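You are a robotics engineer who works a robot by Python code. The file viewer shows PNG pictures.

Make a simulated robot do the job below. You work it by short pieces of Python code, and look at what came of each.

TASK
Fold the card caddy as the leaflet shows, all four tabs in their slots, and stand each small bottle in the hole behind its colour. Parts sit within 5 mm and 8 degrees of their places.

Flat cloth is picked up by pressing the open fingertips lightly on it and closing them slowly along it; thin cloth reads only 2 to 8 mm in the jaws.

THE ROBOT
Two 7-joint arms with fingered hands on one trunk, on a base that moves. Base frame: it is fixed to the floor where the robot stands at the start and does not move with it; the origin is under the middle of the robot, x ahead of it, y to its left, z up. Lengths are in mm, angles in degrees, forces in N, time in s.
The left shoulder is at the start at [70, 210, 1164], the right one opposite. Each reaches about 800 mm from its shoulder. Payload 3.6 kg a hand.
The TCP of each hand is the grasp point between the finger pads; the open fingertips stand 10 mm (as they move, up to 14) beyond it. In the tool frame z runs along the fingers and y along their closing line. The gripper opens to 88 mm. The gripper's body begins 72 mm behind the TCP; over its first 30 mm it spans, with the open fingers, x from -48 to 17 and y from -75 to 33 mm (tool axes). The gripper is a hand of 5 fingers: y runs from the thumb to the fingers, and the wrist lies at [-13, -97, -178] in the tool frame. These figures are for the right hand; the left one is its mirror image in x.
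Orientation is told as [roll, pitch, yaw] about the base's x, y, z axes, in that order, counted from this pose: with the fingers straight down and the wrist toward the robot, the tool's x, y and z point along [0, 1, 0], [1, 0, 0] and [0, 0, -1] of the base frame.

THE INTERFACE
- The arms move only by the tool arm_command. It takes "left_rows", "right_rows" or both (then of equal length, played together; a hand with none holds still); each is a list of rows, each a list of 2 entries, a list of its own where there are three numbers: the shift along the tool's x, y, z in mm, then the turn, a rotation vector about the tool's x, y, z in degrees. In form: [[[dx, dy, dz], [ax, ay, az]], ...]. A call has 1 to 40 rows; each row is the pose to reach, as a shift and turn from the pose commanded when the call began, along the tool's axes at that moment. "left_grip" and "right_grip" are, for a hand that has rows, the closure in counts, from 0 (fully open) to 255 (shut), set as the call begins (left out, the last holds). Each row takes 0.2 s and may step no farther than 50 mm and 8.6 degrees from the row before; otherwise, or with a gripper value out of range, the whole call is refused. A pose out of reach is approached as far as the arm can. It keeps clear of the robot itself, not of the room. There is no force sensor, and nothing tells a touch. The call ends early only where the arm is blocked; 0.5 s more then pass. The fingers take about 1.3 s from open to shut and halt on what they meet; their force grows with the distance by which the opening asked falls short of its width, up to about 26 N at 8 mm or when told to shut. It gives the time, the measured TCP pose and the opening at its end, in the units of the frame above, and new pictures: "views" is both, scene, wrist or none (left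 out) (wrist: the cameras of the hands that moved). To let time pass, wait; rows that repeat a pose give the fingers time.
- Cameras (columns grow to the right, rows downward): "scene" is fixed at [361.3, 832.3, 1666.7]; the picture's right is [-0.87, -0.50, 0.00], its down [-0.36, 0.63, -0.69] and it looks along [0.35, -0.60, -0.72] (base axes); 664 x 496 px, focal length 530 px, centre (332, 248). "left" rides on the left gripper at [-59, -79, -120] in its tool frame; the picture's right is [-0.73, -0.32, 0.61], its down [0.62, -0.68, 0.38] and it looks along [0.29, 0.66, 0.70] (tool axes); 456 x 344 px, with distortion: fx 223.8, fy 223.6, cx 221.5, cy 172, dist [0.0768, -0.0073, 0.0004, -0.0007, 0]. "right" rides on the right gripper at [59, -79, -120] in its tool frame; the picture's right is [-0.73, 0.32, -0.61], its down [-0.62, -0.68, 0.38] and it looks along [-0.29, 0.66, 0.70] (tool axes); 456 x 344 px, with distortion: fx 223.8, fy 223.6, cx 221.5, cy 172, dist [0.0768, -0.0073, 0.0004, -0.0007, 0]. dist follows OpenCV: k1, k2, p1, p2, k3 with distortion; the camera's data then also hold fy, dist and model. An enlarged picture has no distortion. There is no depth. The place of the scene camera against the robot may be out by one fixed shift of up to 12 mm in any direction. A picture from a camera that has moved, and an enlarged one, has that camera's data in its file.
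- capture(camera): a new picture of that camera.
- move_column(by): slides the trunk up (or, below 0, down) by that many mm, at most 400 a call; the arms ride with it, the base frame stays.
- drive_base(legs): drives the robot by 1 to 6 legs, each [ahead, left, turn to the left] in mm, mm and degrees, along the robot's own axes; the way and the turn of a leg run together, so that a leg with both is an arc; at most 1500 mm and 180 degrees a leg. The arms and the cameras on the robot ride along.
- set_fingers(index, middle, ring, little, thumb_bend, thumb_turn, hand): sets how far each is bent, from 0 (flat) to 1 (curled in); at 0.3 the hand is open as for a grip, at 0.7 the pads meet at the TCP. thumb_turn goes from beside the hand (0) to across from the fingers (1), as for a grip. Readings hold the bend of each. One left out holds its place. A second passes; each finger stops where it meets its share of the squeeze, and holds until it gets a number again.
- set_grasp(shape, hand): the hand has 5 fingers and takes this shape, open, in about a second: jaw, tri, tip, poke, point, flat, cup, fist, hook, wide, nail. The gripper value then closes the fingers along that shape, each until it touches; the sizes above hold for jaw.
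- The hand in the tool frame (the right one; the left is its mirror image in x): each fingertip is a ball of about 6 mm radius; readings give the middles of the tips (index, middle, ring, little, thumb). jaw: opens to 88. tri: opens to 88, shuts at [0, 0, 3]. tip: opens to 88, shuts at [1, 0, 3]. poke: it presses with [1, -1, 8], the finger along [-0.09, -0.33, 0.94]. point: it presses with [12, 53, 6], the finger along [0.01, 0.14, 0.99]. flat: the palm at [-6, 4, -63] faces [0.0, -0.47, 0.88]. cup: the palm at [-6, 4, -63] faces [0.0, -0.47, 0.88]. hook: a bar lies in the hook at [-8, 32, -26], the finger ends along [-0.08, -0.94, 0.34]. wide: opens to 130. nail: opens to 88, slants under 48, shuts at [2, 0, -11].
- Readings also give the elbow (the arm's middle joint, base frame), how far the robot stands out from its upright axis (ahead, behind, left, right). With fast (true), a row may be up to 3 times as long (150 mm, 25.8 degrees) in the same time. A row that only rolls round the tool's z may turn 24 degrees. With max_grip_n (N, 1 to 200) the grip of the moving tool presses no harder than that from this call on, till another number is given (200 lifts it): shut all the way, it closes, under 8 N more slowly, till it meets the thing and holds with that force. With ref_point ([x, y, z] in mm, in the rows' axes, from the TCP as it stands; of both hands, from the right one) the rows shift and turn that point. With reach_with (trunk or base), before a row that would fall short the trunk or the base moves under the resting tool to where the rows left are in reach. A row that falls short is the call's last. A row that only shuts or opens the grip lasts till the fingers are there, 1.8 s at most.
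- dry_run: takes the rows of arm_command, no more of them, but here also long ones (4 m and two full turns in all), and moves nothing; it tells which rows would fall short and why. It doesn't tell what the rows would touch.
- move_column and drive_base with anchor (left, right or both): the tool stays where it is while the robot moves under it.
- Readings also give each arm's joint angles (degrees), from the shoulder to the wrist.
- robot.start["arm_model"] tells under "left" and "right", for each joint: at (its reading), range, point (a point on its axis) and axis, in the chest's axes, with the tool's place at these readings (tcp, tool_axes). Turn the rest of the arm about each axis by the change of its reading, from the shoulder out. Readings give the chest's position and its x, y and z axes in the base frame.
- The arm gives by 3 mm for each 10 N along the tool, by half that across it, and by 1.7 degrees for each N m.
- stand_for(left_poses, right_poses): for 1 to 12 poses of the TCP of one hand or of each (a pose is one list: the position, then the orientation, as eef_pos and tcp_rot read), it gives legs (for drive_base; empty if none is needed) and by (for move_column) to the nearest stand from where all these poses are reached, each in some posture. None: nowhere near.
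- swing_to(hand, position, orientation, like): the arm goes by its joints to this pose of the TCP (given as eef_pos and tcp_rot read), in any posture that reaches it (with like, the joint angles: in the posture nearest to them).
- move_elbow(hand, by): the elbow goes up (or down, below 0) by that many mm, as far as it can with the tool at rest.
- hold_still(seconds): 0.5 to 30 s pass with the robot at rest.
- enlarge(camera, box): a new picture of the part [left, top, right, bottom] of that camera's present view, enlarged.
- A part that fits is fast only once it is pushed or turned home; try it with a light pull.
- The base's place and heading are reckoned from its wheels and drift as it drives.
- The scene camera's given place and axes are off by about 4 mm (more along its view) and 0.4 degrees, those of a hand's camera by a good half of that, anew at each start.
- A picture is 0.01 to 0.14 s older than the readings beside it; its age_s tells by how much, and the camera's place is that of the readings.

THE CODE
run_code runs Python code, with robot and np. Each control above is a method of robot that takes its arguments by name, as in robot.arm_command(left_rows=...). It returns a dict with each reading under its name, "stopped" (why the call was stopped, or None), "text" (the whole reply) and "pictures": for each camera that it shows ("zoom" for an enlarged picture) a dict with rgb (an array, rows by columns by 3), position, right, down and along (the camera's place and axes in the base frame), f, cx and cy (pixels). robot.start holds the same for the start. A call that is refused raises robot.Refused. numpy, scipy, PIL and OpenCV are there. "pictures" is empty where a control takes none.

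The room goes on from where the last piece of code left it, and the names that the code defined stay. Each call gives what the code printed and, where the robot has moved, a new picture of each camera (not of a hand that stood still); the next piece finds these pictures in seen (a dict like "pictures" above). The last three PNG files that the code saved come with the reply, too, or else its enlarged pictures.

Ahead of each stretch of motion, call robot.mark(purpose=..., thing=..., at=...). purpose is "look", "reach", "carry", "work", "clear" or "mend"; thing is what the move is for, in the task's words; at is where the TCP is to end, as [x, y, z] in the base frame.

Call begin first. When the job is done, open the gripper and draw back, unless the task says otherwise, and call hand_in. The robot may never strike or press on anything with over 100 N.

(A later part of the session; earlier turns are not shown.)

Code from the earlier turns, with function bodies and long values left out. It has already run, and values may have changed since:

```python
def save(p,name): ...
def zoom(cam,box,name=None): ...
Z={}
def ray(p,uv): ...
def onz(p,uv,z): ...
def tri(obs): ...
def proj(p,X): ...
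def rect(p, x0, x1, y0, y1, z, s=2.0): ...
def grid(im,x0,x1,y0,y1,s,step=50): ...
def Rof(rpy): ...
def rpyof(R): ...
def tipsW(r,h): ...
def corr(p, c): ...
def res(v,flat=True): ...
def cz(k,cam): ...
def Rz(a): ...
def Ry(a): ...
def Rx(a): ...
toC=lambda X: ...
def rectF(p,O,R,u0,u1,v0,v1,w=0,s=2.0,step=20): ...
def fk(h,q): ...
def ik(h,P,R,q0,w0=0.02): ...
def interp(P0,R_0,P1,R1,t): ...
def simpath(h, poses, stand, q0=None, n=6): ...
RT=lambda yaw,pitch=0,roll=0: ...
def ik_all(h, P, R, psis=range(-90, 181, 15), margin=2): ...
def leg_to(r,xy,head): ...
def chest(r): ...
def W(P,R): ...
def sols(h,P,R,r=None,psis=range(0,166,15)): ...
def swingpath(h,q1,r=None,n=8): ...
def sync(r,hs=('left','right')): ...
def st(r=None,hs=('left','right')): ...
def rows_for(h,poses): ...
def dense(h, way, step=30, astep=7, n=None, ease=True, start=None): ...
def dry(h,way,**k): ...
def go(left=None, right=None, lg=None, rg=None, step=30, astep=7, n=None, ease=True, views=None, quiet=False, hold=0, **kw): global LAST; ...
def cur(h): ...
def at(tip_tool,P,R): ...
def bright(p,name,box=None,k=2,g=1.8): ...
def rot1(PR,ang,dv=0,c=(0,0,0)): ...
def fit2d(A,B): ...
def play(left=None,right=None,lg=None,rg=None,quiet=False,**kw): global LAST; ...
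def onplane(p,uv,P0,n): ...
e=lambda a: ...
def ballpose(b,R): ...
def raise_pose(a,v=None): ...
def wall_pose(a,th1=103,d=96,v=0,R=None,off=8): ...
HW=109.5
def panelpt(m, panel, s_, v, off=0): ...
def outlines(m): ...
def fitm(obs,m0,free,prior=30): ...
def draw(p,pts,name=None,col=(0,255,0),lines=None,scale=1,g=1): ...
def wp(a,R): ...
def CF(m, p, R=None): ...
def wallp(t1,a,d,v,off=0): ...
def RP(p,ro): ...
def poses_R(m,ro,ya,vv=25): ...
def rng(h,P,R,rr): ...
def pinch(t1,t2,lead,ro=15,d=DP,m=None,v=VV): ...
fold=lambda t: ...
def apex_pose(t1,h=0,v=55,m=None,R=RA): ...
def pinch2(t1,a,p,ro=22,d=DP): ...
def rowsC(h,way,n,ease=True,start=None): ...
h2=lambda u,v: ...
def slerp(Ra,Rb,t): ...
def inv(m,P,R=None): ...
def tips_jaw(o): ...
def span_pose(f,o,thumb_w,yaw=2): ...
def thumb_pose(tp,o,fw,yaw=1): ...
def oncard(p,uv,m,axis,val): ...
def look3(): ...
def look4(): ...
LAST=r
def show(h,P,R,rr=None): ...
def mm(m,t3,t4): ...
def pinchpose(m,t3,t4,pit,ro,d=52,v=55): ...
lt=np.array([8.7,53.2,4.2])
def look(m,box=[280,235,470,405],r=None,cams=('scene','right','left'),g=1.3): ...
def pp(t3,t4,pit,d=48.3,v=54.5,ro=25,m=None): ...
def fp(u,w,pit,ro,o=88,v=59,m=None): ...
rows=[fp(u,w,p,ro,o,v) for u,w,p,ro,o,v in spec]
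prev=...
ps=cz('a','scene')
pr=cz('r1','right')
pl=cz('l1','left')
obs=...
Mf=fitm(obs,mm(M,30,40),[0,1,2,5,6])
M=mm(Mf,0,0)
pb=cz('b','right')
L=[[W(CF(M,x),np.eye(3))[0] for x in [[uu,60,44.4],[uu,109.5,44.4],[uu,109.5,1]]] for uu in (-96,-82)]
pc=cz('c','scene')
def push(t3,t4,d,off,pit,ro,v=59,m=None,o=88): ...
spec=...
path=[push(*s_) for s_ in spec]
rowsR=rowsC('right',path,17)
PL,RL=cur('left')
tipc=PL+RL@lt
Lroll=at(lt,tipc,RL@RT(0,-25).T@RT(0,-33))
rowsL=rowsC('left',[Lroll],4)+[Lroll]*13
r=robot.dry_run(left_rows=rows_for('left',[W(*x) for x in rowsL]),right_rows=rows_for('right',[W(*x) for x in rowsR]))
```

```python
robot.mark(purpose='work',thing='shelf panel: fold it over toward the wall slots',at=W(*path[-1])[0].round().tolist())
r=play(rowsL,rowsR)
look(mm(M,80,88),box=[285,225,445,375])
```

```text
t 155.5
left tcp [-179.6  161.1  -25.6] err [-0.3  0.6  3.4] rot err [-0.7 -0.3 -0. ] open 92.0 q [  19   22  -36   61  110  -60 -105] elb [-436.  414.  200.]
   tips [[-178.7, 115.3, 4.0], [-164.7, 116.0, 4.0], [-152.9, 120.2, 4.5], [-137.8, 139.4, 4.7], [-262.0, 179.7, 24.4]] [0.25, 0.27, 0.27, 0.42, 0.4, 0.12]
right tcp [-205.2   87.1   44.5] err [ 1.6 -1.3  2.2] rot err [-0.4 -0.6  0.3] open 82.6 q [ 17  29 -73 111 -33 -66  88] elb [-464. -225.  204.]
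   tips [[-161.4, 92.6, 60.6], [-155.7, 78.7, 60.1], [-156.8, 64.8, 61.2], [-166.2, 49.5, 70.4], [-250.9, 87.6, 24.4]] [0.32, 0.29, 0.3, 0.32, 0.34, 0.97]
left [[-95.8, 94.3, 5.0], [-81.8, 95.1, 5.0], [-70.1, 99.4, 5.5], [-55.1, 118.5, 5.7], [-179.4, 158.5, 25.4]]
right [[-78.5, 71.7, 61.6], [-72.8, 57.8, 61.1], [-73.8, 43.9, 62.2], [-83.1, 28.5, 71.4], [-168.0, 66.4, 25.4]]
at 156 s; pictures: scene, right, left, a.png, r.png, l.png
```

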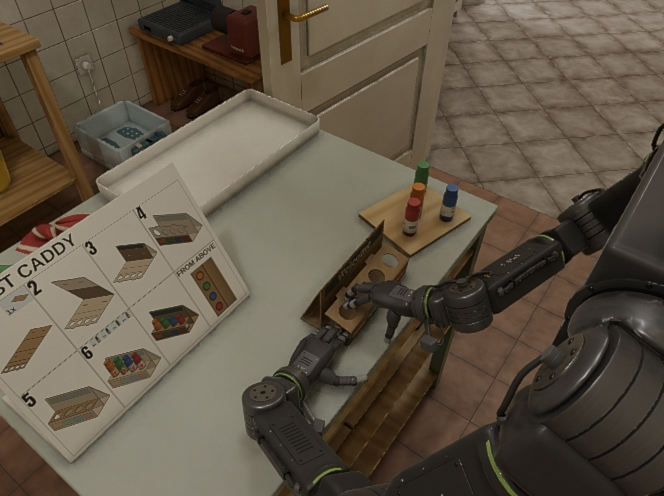

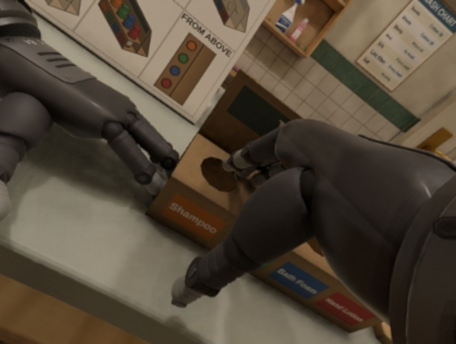

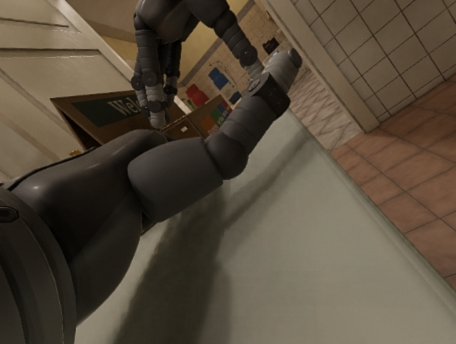

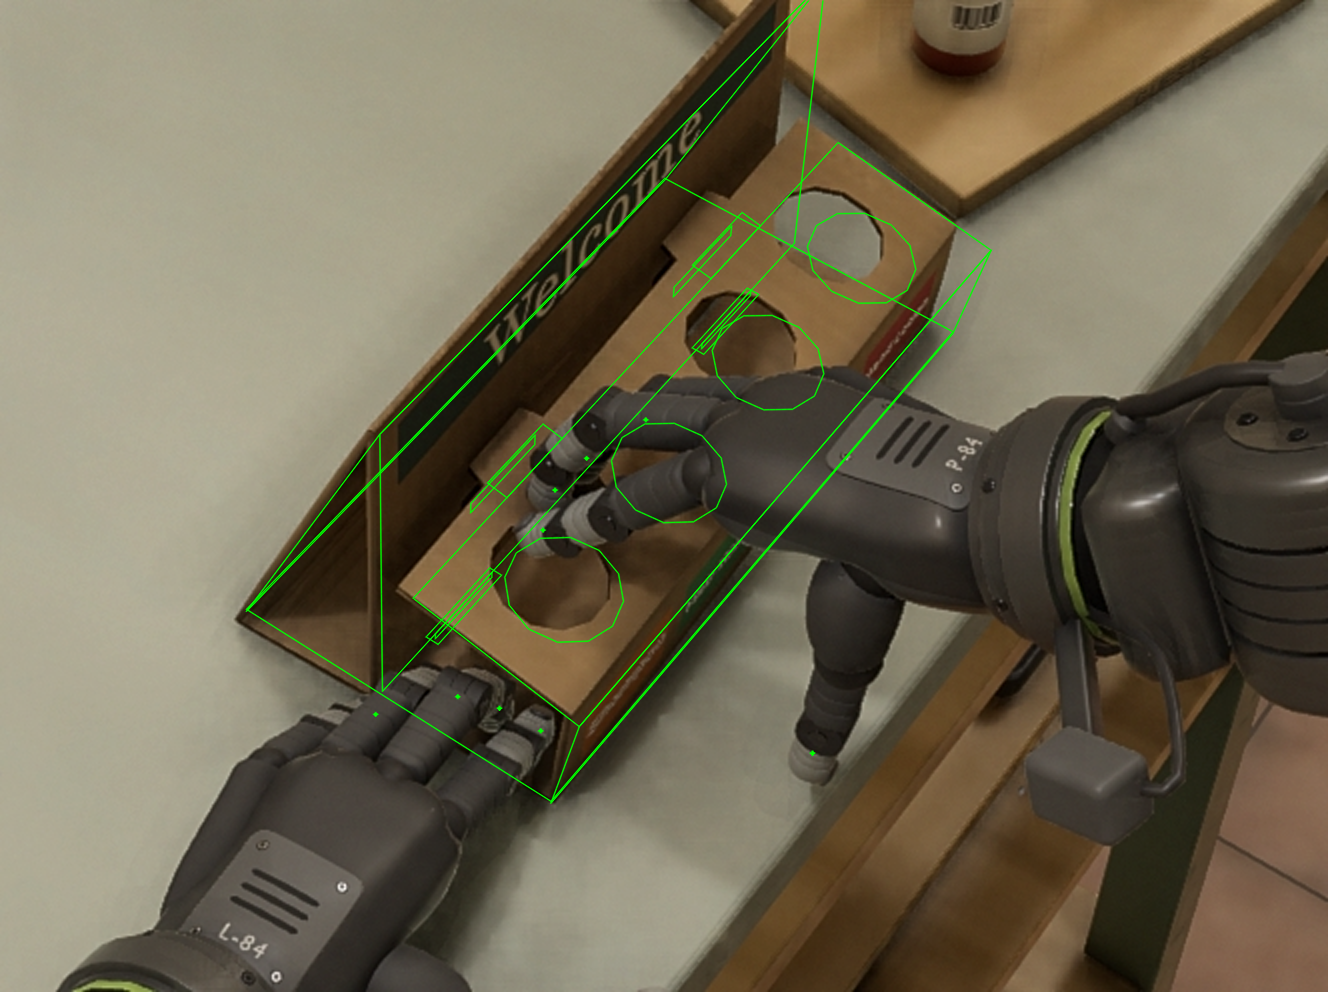

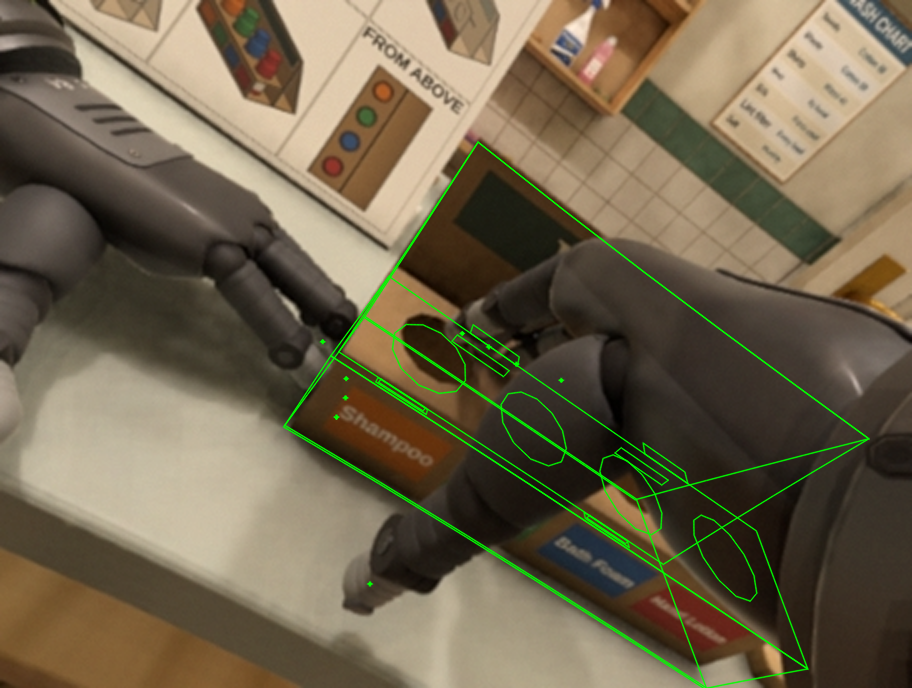

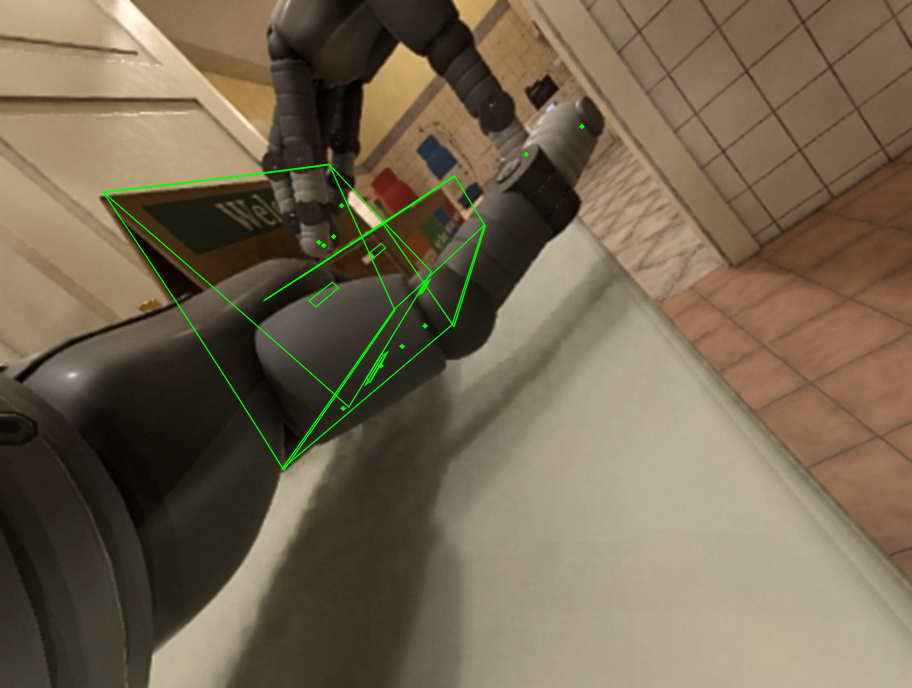

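```python
ps=cz('a','scene');pr=cz('r1','right');pl=cz('l1','left')
obs=[(ps,h2(370,431),'back',130.5,HW),(ps,h2(236,620),'base',0,HW),(ps,h2(552,800),'base',110.5,HW),(ps,h2(568,719),'front',45.5,HW),(ps,h2(399,587),'shelf',58,HW,1),(ps,h2(802,119),'shelf',58,-HW,1),(ps,h2(954,230),'front',45.5,-HW),
 (ps,h2(473,467),'shelf',65,65.5,1),(ps,h2(524,409),'shelf',65,38.5,1),(ps,h2(665,243),'shelf',65,-38.5,1),(ps,h2(710,192),'shelf',65,-65.5,1),
 (pr,h2(288,428),'base',110.5,HW),(pr,h2(476,141),'back',130.5,HW),(pr,h2(703,664),'base',110.5,-HW),(pl,h2(100,197),'back',130.5,HW)]
Mf=fitm(obs,mm(M,82,86),[0,1,2,5,6]);M=mm(Mf,0,0)
print('tab tip',np.round(inv(M,panelpt(Mf,'shelf',65,52)),1))
print('tips',np.round([inv(M,toC(t)) for t in tipsW(LAST,'right')],1).tolist())
Z['c']=zoom('scene',[325,270,375,325]);pc=cz('c','scene')
draw(pc,list(tipsW(LAST,'right')),'c.png',scale=1.6,g=2)
Z['d']=zoom('scene',[350,230,410,285]);pd=cz('d','scene')
draw(pd,[],'d.png',scale=1.6,g=2)
draw(ps,[],'a.png',lines=outlines(Mf),scale=2,g=1.4)
```

```text
fit [-77.7  24.2   2.2 112.8 157.2  83.9  81.8] max px 3.5
tab tip [-52.4  52.   61.4]
tips [[-81.1, 71.5, 61.6], [-75.9, 57.4, 61.1], [-77.5, 43.5, 62.2], [-87.5, 28.6, 71.4], [-170.7, 69.9, 25.4]]
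at 156 s; pictures: c.png, d.png, a.png
```

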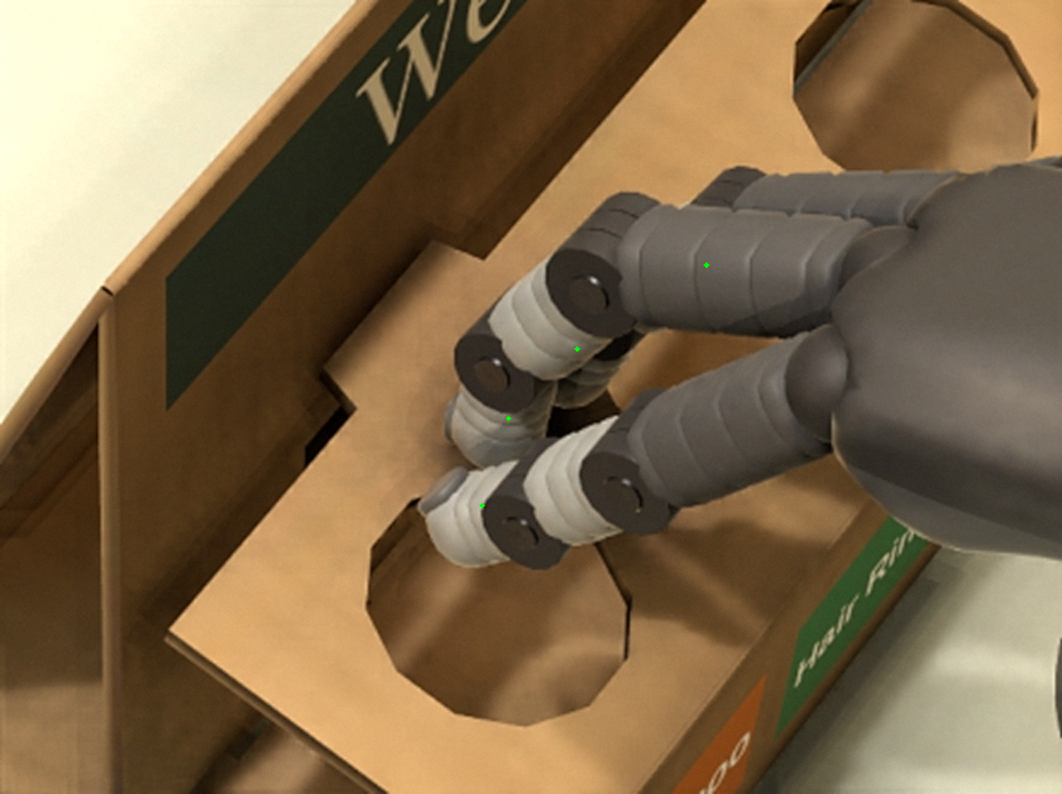

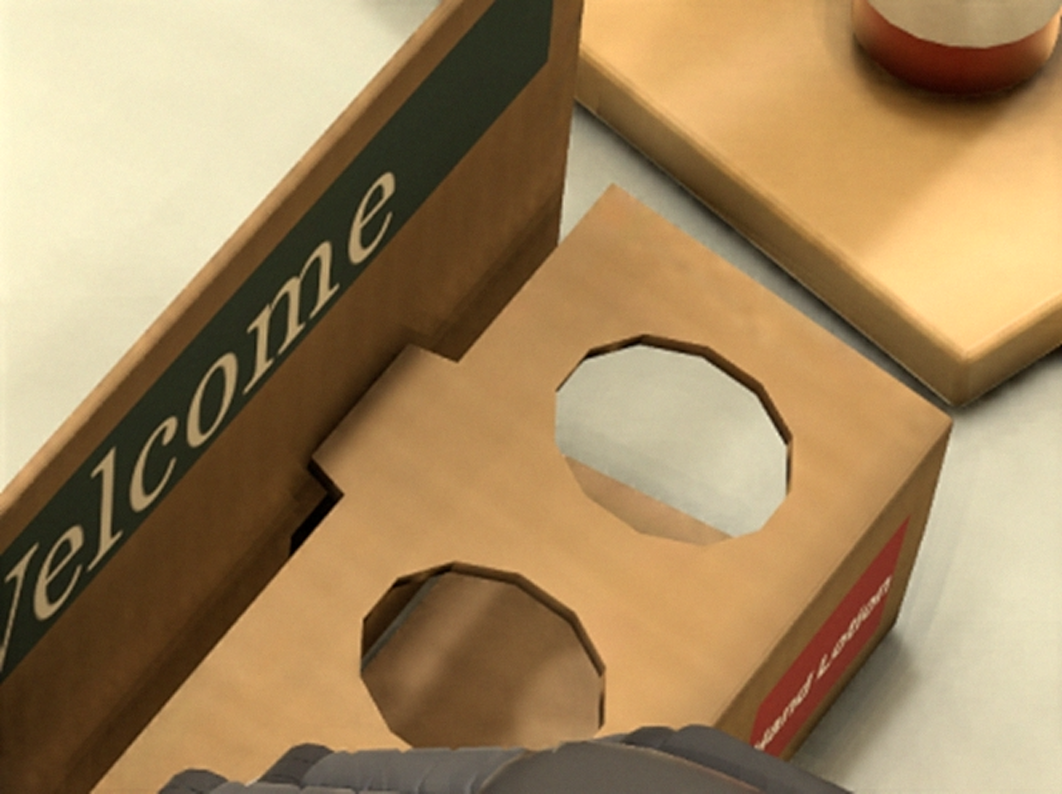

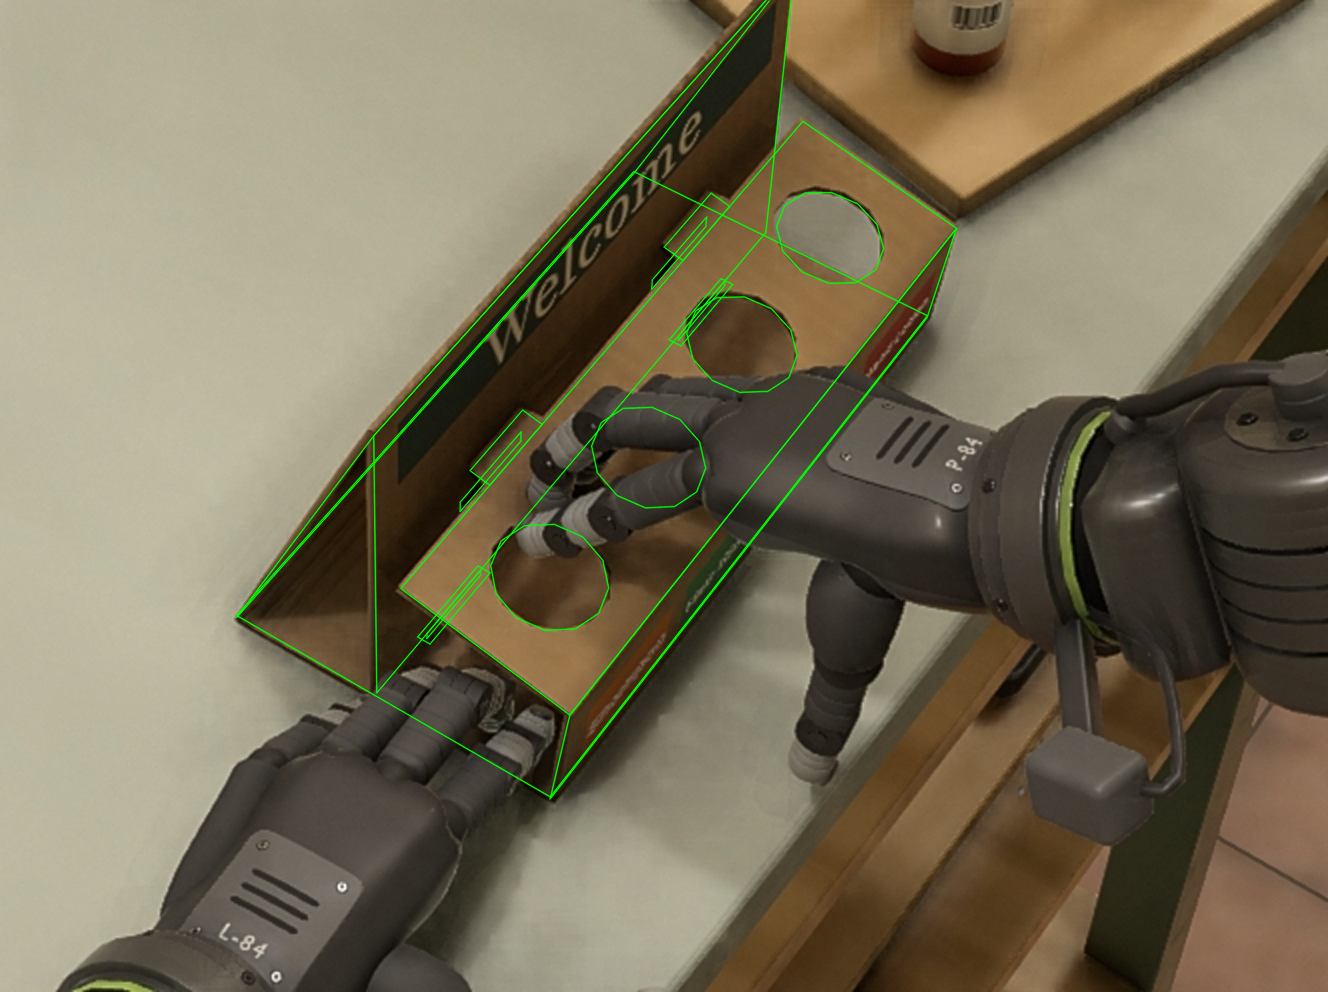

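```python
PR,RR=cur('right')
A=Rz(M[2])
rows=[(PR+A@np.array([du,0,-dw]),RR) for du,dw in [(0.6,3),(1.2,6),(1.8,8.5),(2.3,10.5),(2.8,12),(3.2,13.2)]]
robot.mark(purpose='work',thing='shelf tabs into the wall slots',at=W(*rows[-1])[0].round().tolist())
r=play(right=rows);st(r,['left'])
def look2(m):
    Z['c']=zoom('scene',[320,275,375,335]);draw(cz('c','scene'),[],'c.png',scale=1.6,g=2)
    Z['d']=zoom('scene',[350,230,410,285]);draw(cz('d','scene'),[],'d.png',scale=1.6,g=2)
    Z['a']=zoom('scene',[285,225,445,375]);draw(cz('a','scene'),[],'a.png',lines=outlines(m),scale=2,g=1.4)
    for h in ('left','right'): print(h,np.round([inv(m,toC(t)) for t in tipsW(LAST,h)],1).tolist())
look2(mm(M,85,95))
```

```text
t 157.4
right tcp [-202.8   88.2   32.3] err [ 0.8 -0.4  3.2] rot err [-0.4 -0.5  0.1] open 86.3 q [ 17  28 -72 108 -34 -64  89] elb [-466. -225.  201.]
   tips [[-158.5, 93.7, 47.9], [-156.2, 80.5, 46.3], [-154.4, 65.7, 48.9], [-163.0, 49.8, 59.6], [-248.5, 88.9, 12.3]] [0.32, 0.31, 0.3, 0.32, 0.33, 0.97]
left tcp [-177.1  161.3  -24. ] err [2.2 0.8 5. ] rot err [-1.1 -0.4  0.2] open 89.0 q [  19   22  -36   62  111  -60 -105] elb [-433.  411.  204.]
   tips [[-179.1, 118.6, 2.5], [-163.9, 116.1, 3.2], [-150.3, 120.8, 6.4], [-135.3, 139.9, 6.5], [-259.7, 179.9, 25.7]] [0.3, 0.27, 0.27, 0.42, 0.4, 0.12]
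left [[-97.8, 98.2, 3.5], [-82.7, 95.1, 4.2], [-68.9, 99.2, 7.4], [-53.2, 117.8, 7.5], [-176.0, 162.5, 26.7]]
right [[-78.1, 72.5, 48.9], [-76.3, 59.2, 47.3], [-75.1, 44.3, 49.9], [-84.2, 28.8, 60.6], [-168.3, 71.1, 13.3]]
at 157 s; pictures: scene, right, left, c.png, d.png, a.png
```

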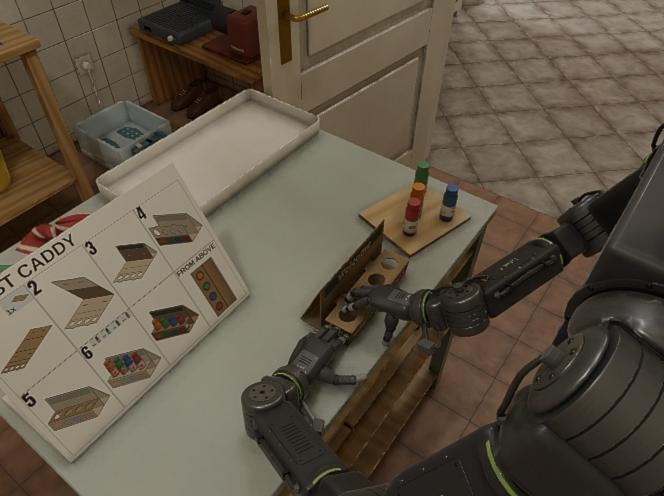

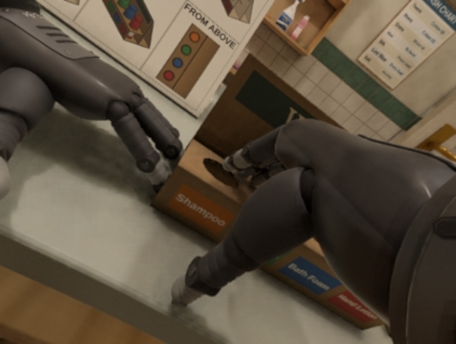

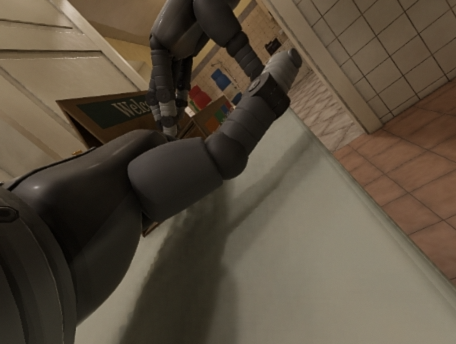

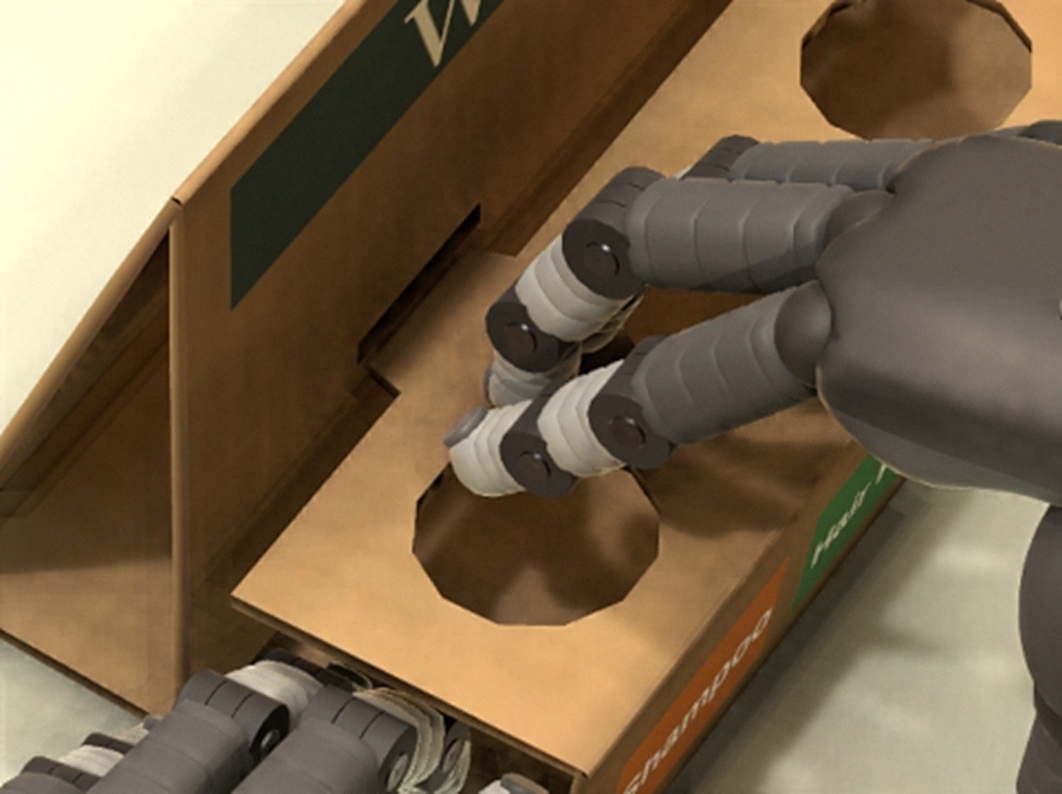

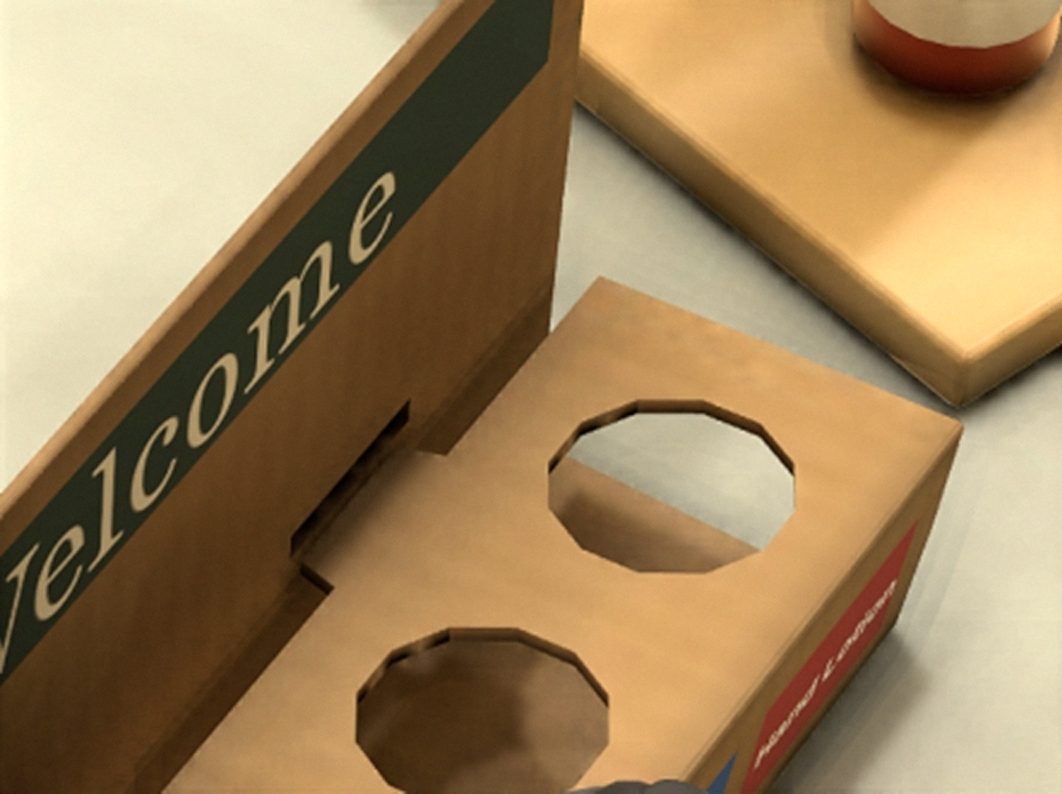

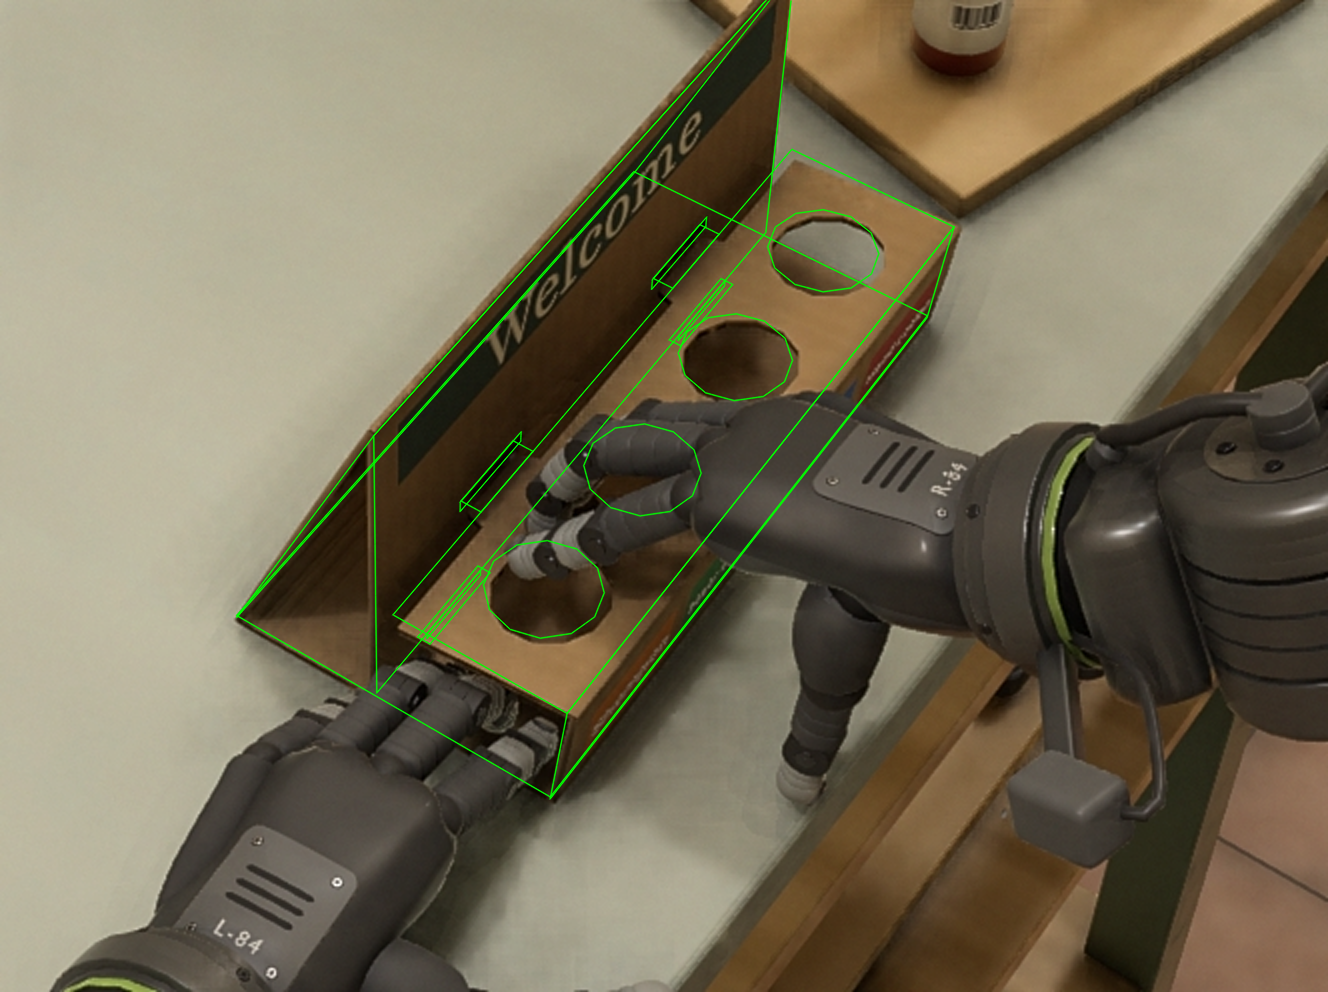

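```python
Z['c']=zoom('scene',[334,282,354,300]);draw(cz('c','scene'),[],'c.png',scale=1.6,g=2.6)
Z['d']=zoom('scene',[360,245,382,266]);draw(cz('d','scene'),[],'d.png',scale=1.6,g=2.6)
for k,v in (('c',52),('d',-52)):
    p=cz(k,'scene');X=CF(M,[-51.5,v,45.5]);f=lambda X:proj(p,W(X,np.eye(3))[0])[0]*1.6
    print(k,np.round(f(X)),[np.round(f(X+Rz(M[2])@np.array(d,float))-f(X),1) for d in ([1,0,0],[0,1,0],[0,0,1])])
```

```text
c [403. 535.] [array([-11.1,  -6. ]), array([-7.5,  8.7]), array([ 0.2, -8.4])]
d [445. 594.] [array([-10.8,  -5.4]), array([-6.7,  7.7]), array([ 0.7, -8.5])]
at 157 s; pictures: c.png, d.png
```

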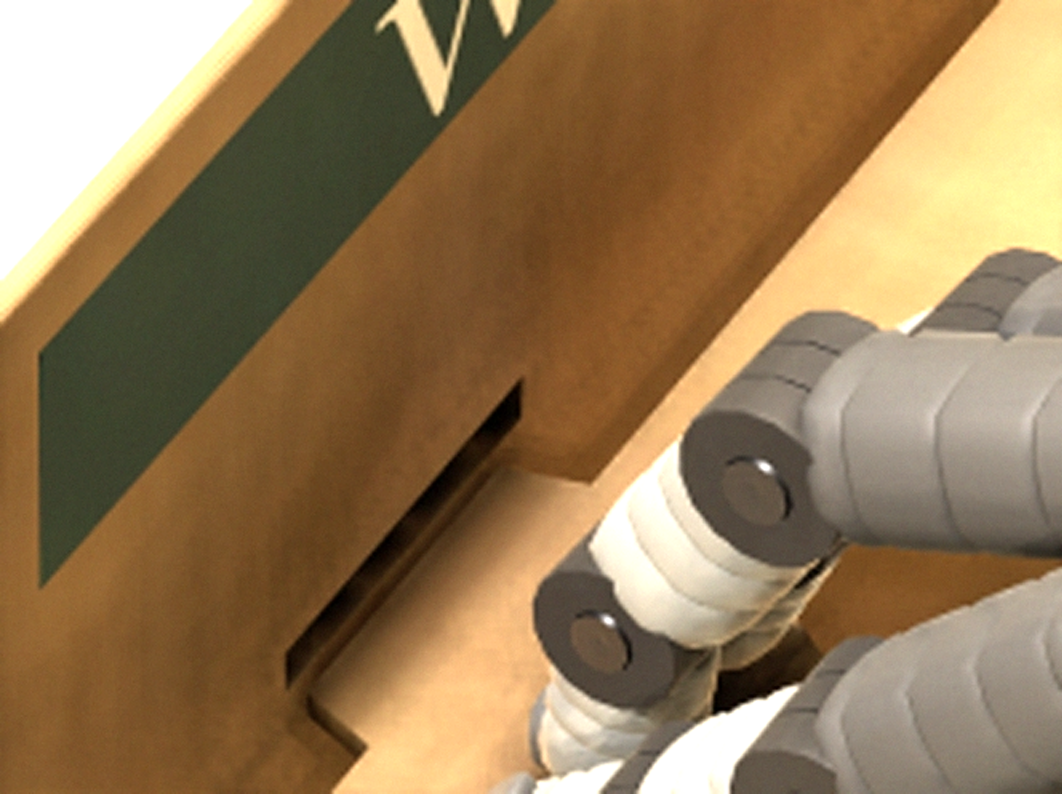

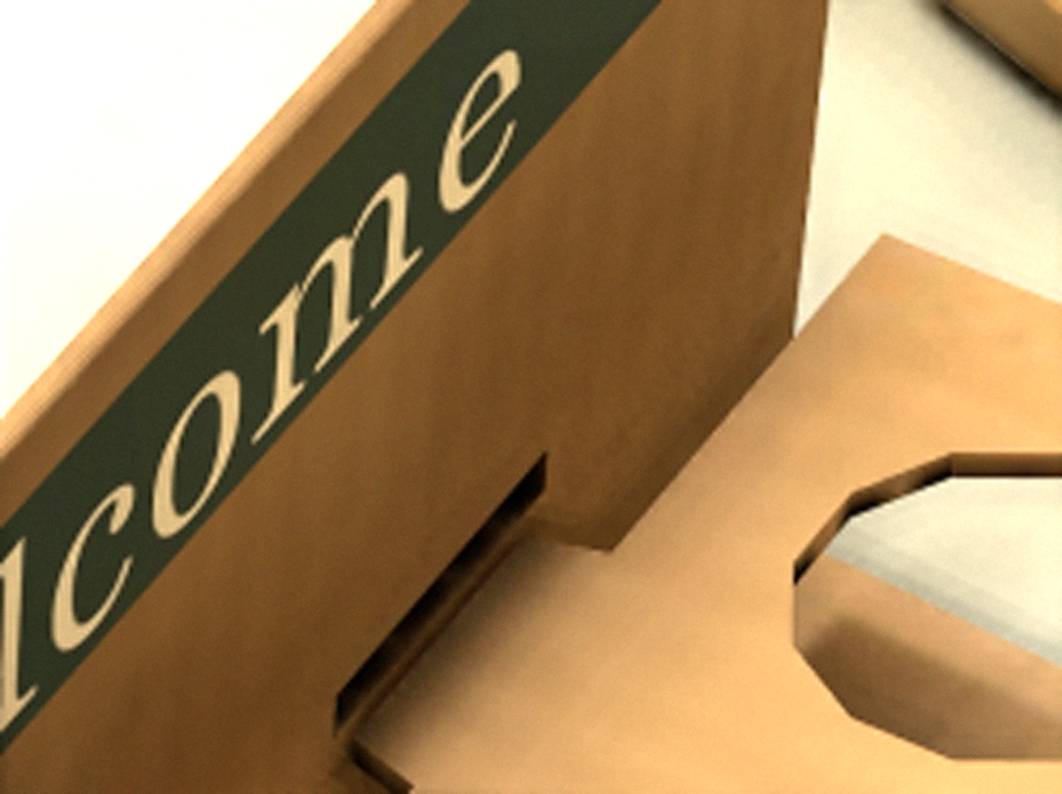

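```python
PR,RR=cur('right')
rows=[(PR+A@np.array([du,0,dw]),RR) for du,dw in [(1.2,1.5),(2.2,2.8),(2.8,3.6),(3.2,4.2),(3.5,4.7),(3.8,5.1)]]
r=play(right=rows);st(r,['left'])
def look3(m):
    Z['c']=zoom('scene',[334,282,354,300]);draw(cz('c','scene'),[],'c.png',scale=1.6,g=2.6)
    Z['d']=zoom('scene',[360,245,382,266]);draw(cz('d','scene'),[],'d.png',scale=1.6,g=2.6)
    Z['a']=zoom('scene',[285,225,445,375]);draw(cz('a','scene'),[],'a.png',lines=outlines(m),scale=2,g=1.4)
    for h in ('left','right'): print(h,np.round([inv(m,toC(t)) for t in tipsW(LAST,h)],1).tolist())
look3(mm(M,85,95))
```

```text
t 159.3
right tcp [-199.4   88.9   35. ] err [0.4 0.2 0.8] rot err [-0.2 -0.2  0.2] open 87.0 q [ 17  28 -72 108 -33 -64  88] elb [-463. -223.  200.]
   tips [[-155.1, 94.4, 50.4], [-151.0, 80.4, 49.8], [-151.0, 66.4, 51.3], [-159.4, 50.5, 62.0], [-245.3, 89.6, 15.2]] [0.32, 0.3, 0.3, 0.31, 0.3, 0.97]
left tcp [-178.9  160.   -25.6] err [ 0.5 -0.5  3.4] rot err [-0.5 -0.4 -0.2] open 90.5 q [  19   22  -36   62  110  -60 -105] elb [-436.  415.  200.]
   tips [[-181.3, 111.9, 7.6], [-166.7, 116.0, 3.6], [-152.3, 119.0, 4.3], [-137.2, 138.0, 4.6], [-261.3, 178.6, 24.4]] [0.22, 0.27, 0.27, 0.42, 0.4, 0.12]
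left [[-100.2, 91.5, 8.6], [-85.5, 95.1, 4.6], [-71.0, 97.5, 5.3], [-55.1, 116.0, 5.6], [-177.6, 161.3, 25.4]]
right [[-74.7, 73.0, 51.4], [-71.2, 58.9, 50.8], [-71.6, 44.9, 52.3], [-80.7, 29.4, 63.0], [-165.0, 71.6, 16.2]]
at 159 s; pictures: scene, right, c.png, d.png, a.png
```

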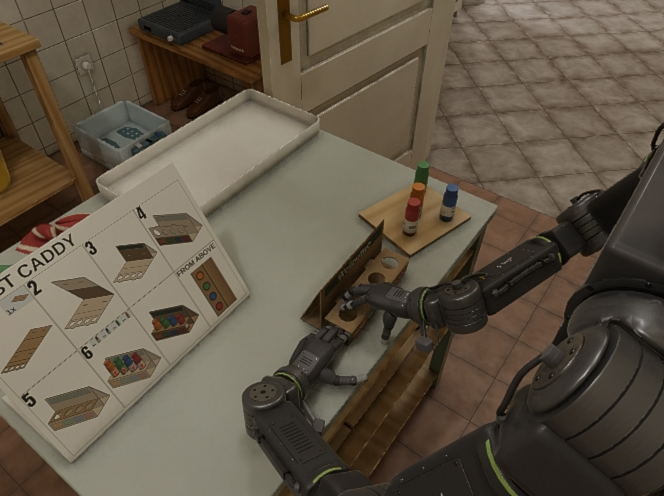

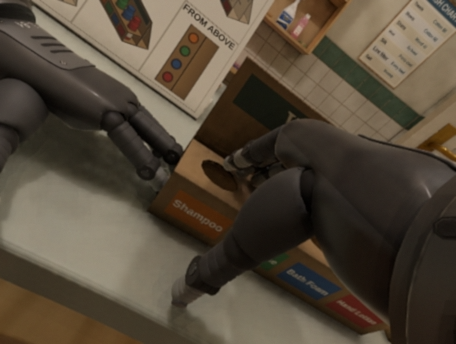

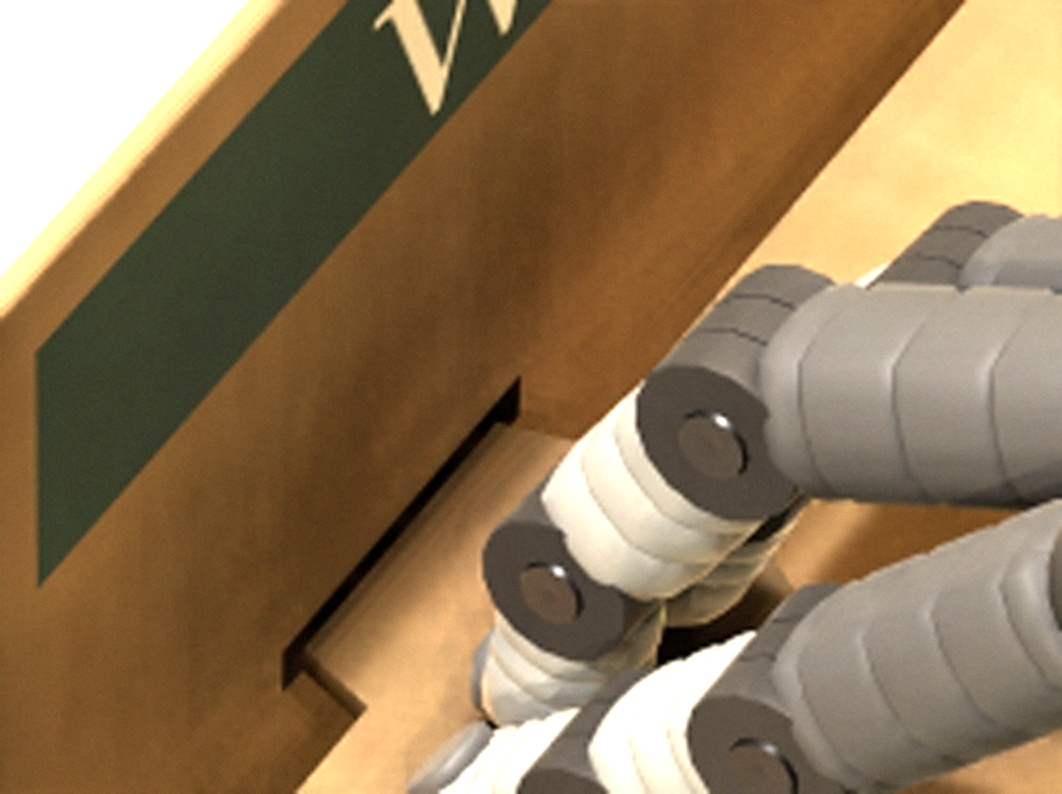

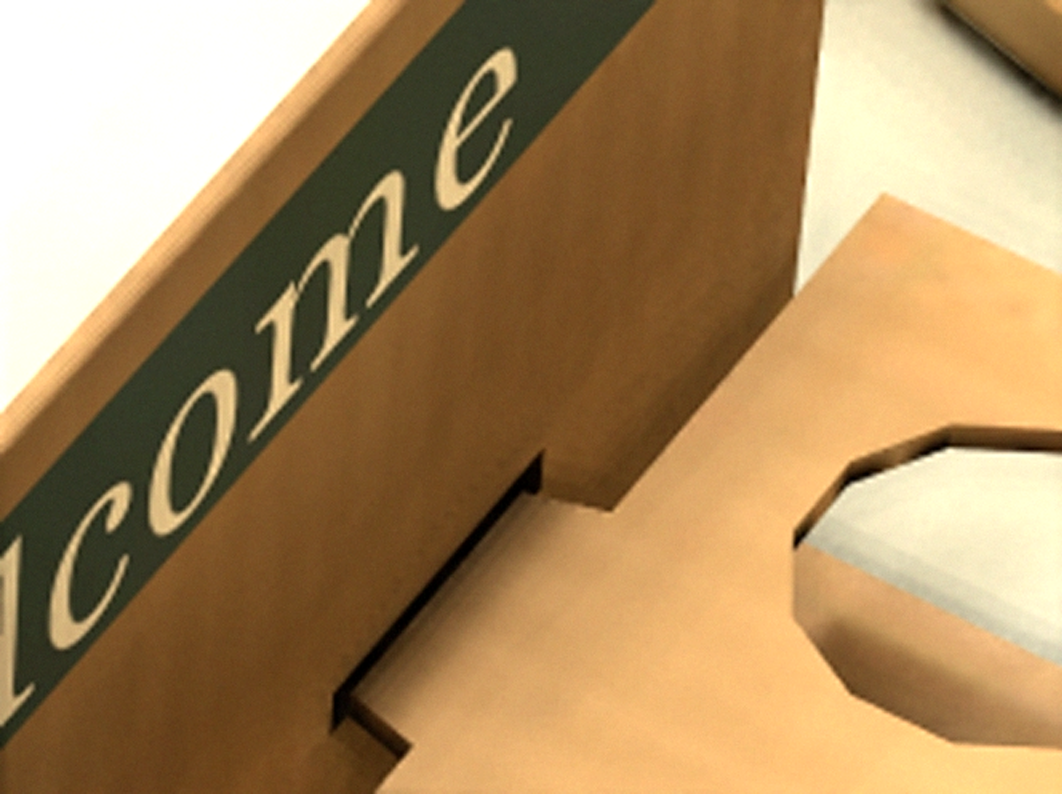

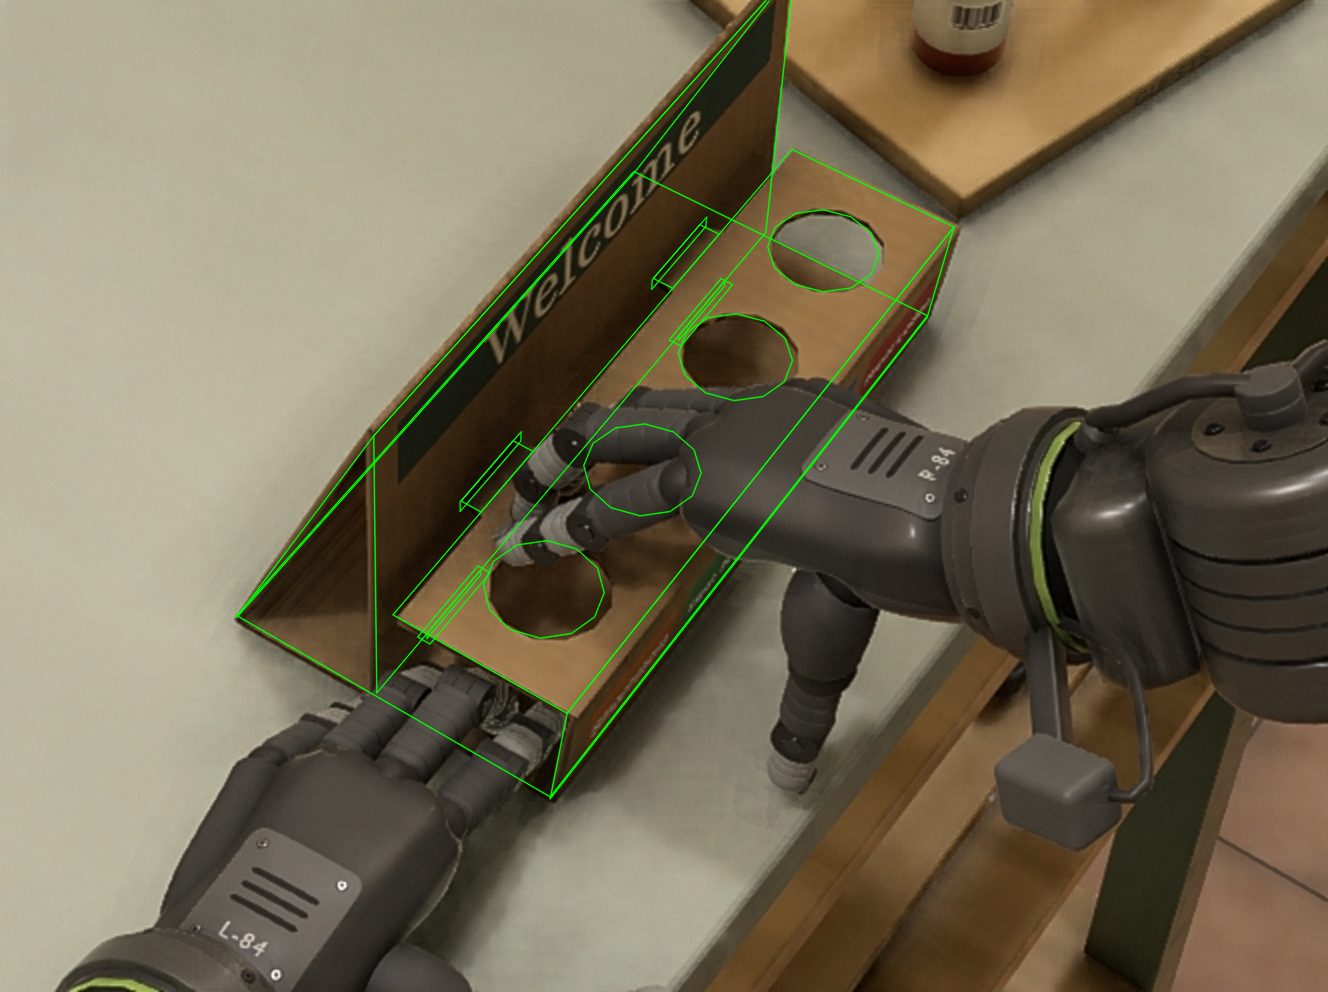

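```python
PR,RR=cur('right')
rows=[(PR+A@np.array([du,0,dw]),RR) for du,dw in [(0.5,0.5),(1.0,0.9),(1.6,1.0)]]
r=play(right=rows);st(r,['left'])
look3(mm(M,85,95))
```

```text
t 160.5
right tcp [-197.8   88.9   36. ] err [0.4 0.1 0.8] rot err [-0.2 -0.2  0.1] open 86.5 q [ 17  28 -72 108 -33 -64  88] elb [-461. -225.  202.]
   tips [[-153.5, 94.3, 51.4], [-149.4, 80.3, 50.8], [-149.4, 66.3, 52.3], [-157.9, 50.4, 63.0], [-243.7, 89.7, 16.2]] [0.32, 0.3, 0.3, 0.31, 0.3, 0.97]
left tcp [-179.6  160.8  -24.5] err [-0.2  0.3  4.5] rot err [-0.9 -0.4  0. ] open 89.1 q [  19   22  -36   62  110  -60 -105] elb [-434.  415.  199.]
   tips [[-181.5, 116.6, 2.3], [-166.4, 116.6, 2.8], [-152.9, 120.1, 5.7], [-137.8, 139.2, 5.9], [-262.1, 179.5, 25.3]] [0.29, 0.28, 0.27, 0.42, 0.4, 0.12]
left [[-100.2, 96.3, 3.3], [-85.2, 95.6, 3.8], [-71.5, 98.6, 6.7], [-55.7, 117.2, 6.9], [-178.4, 162.2, 26.3]]
right [[-73.1, 72.9, 52.4], [-69.6, 58.8, 51.8], [-70.1, 44.8, 53.3], [-79.1, 29.2, 64.0], [-163.4, 71.7, 17.2]]
at 161 s; pictures: scene, c.png, d.png, a.png
```

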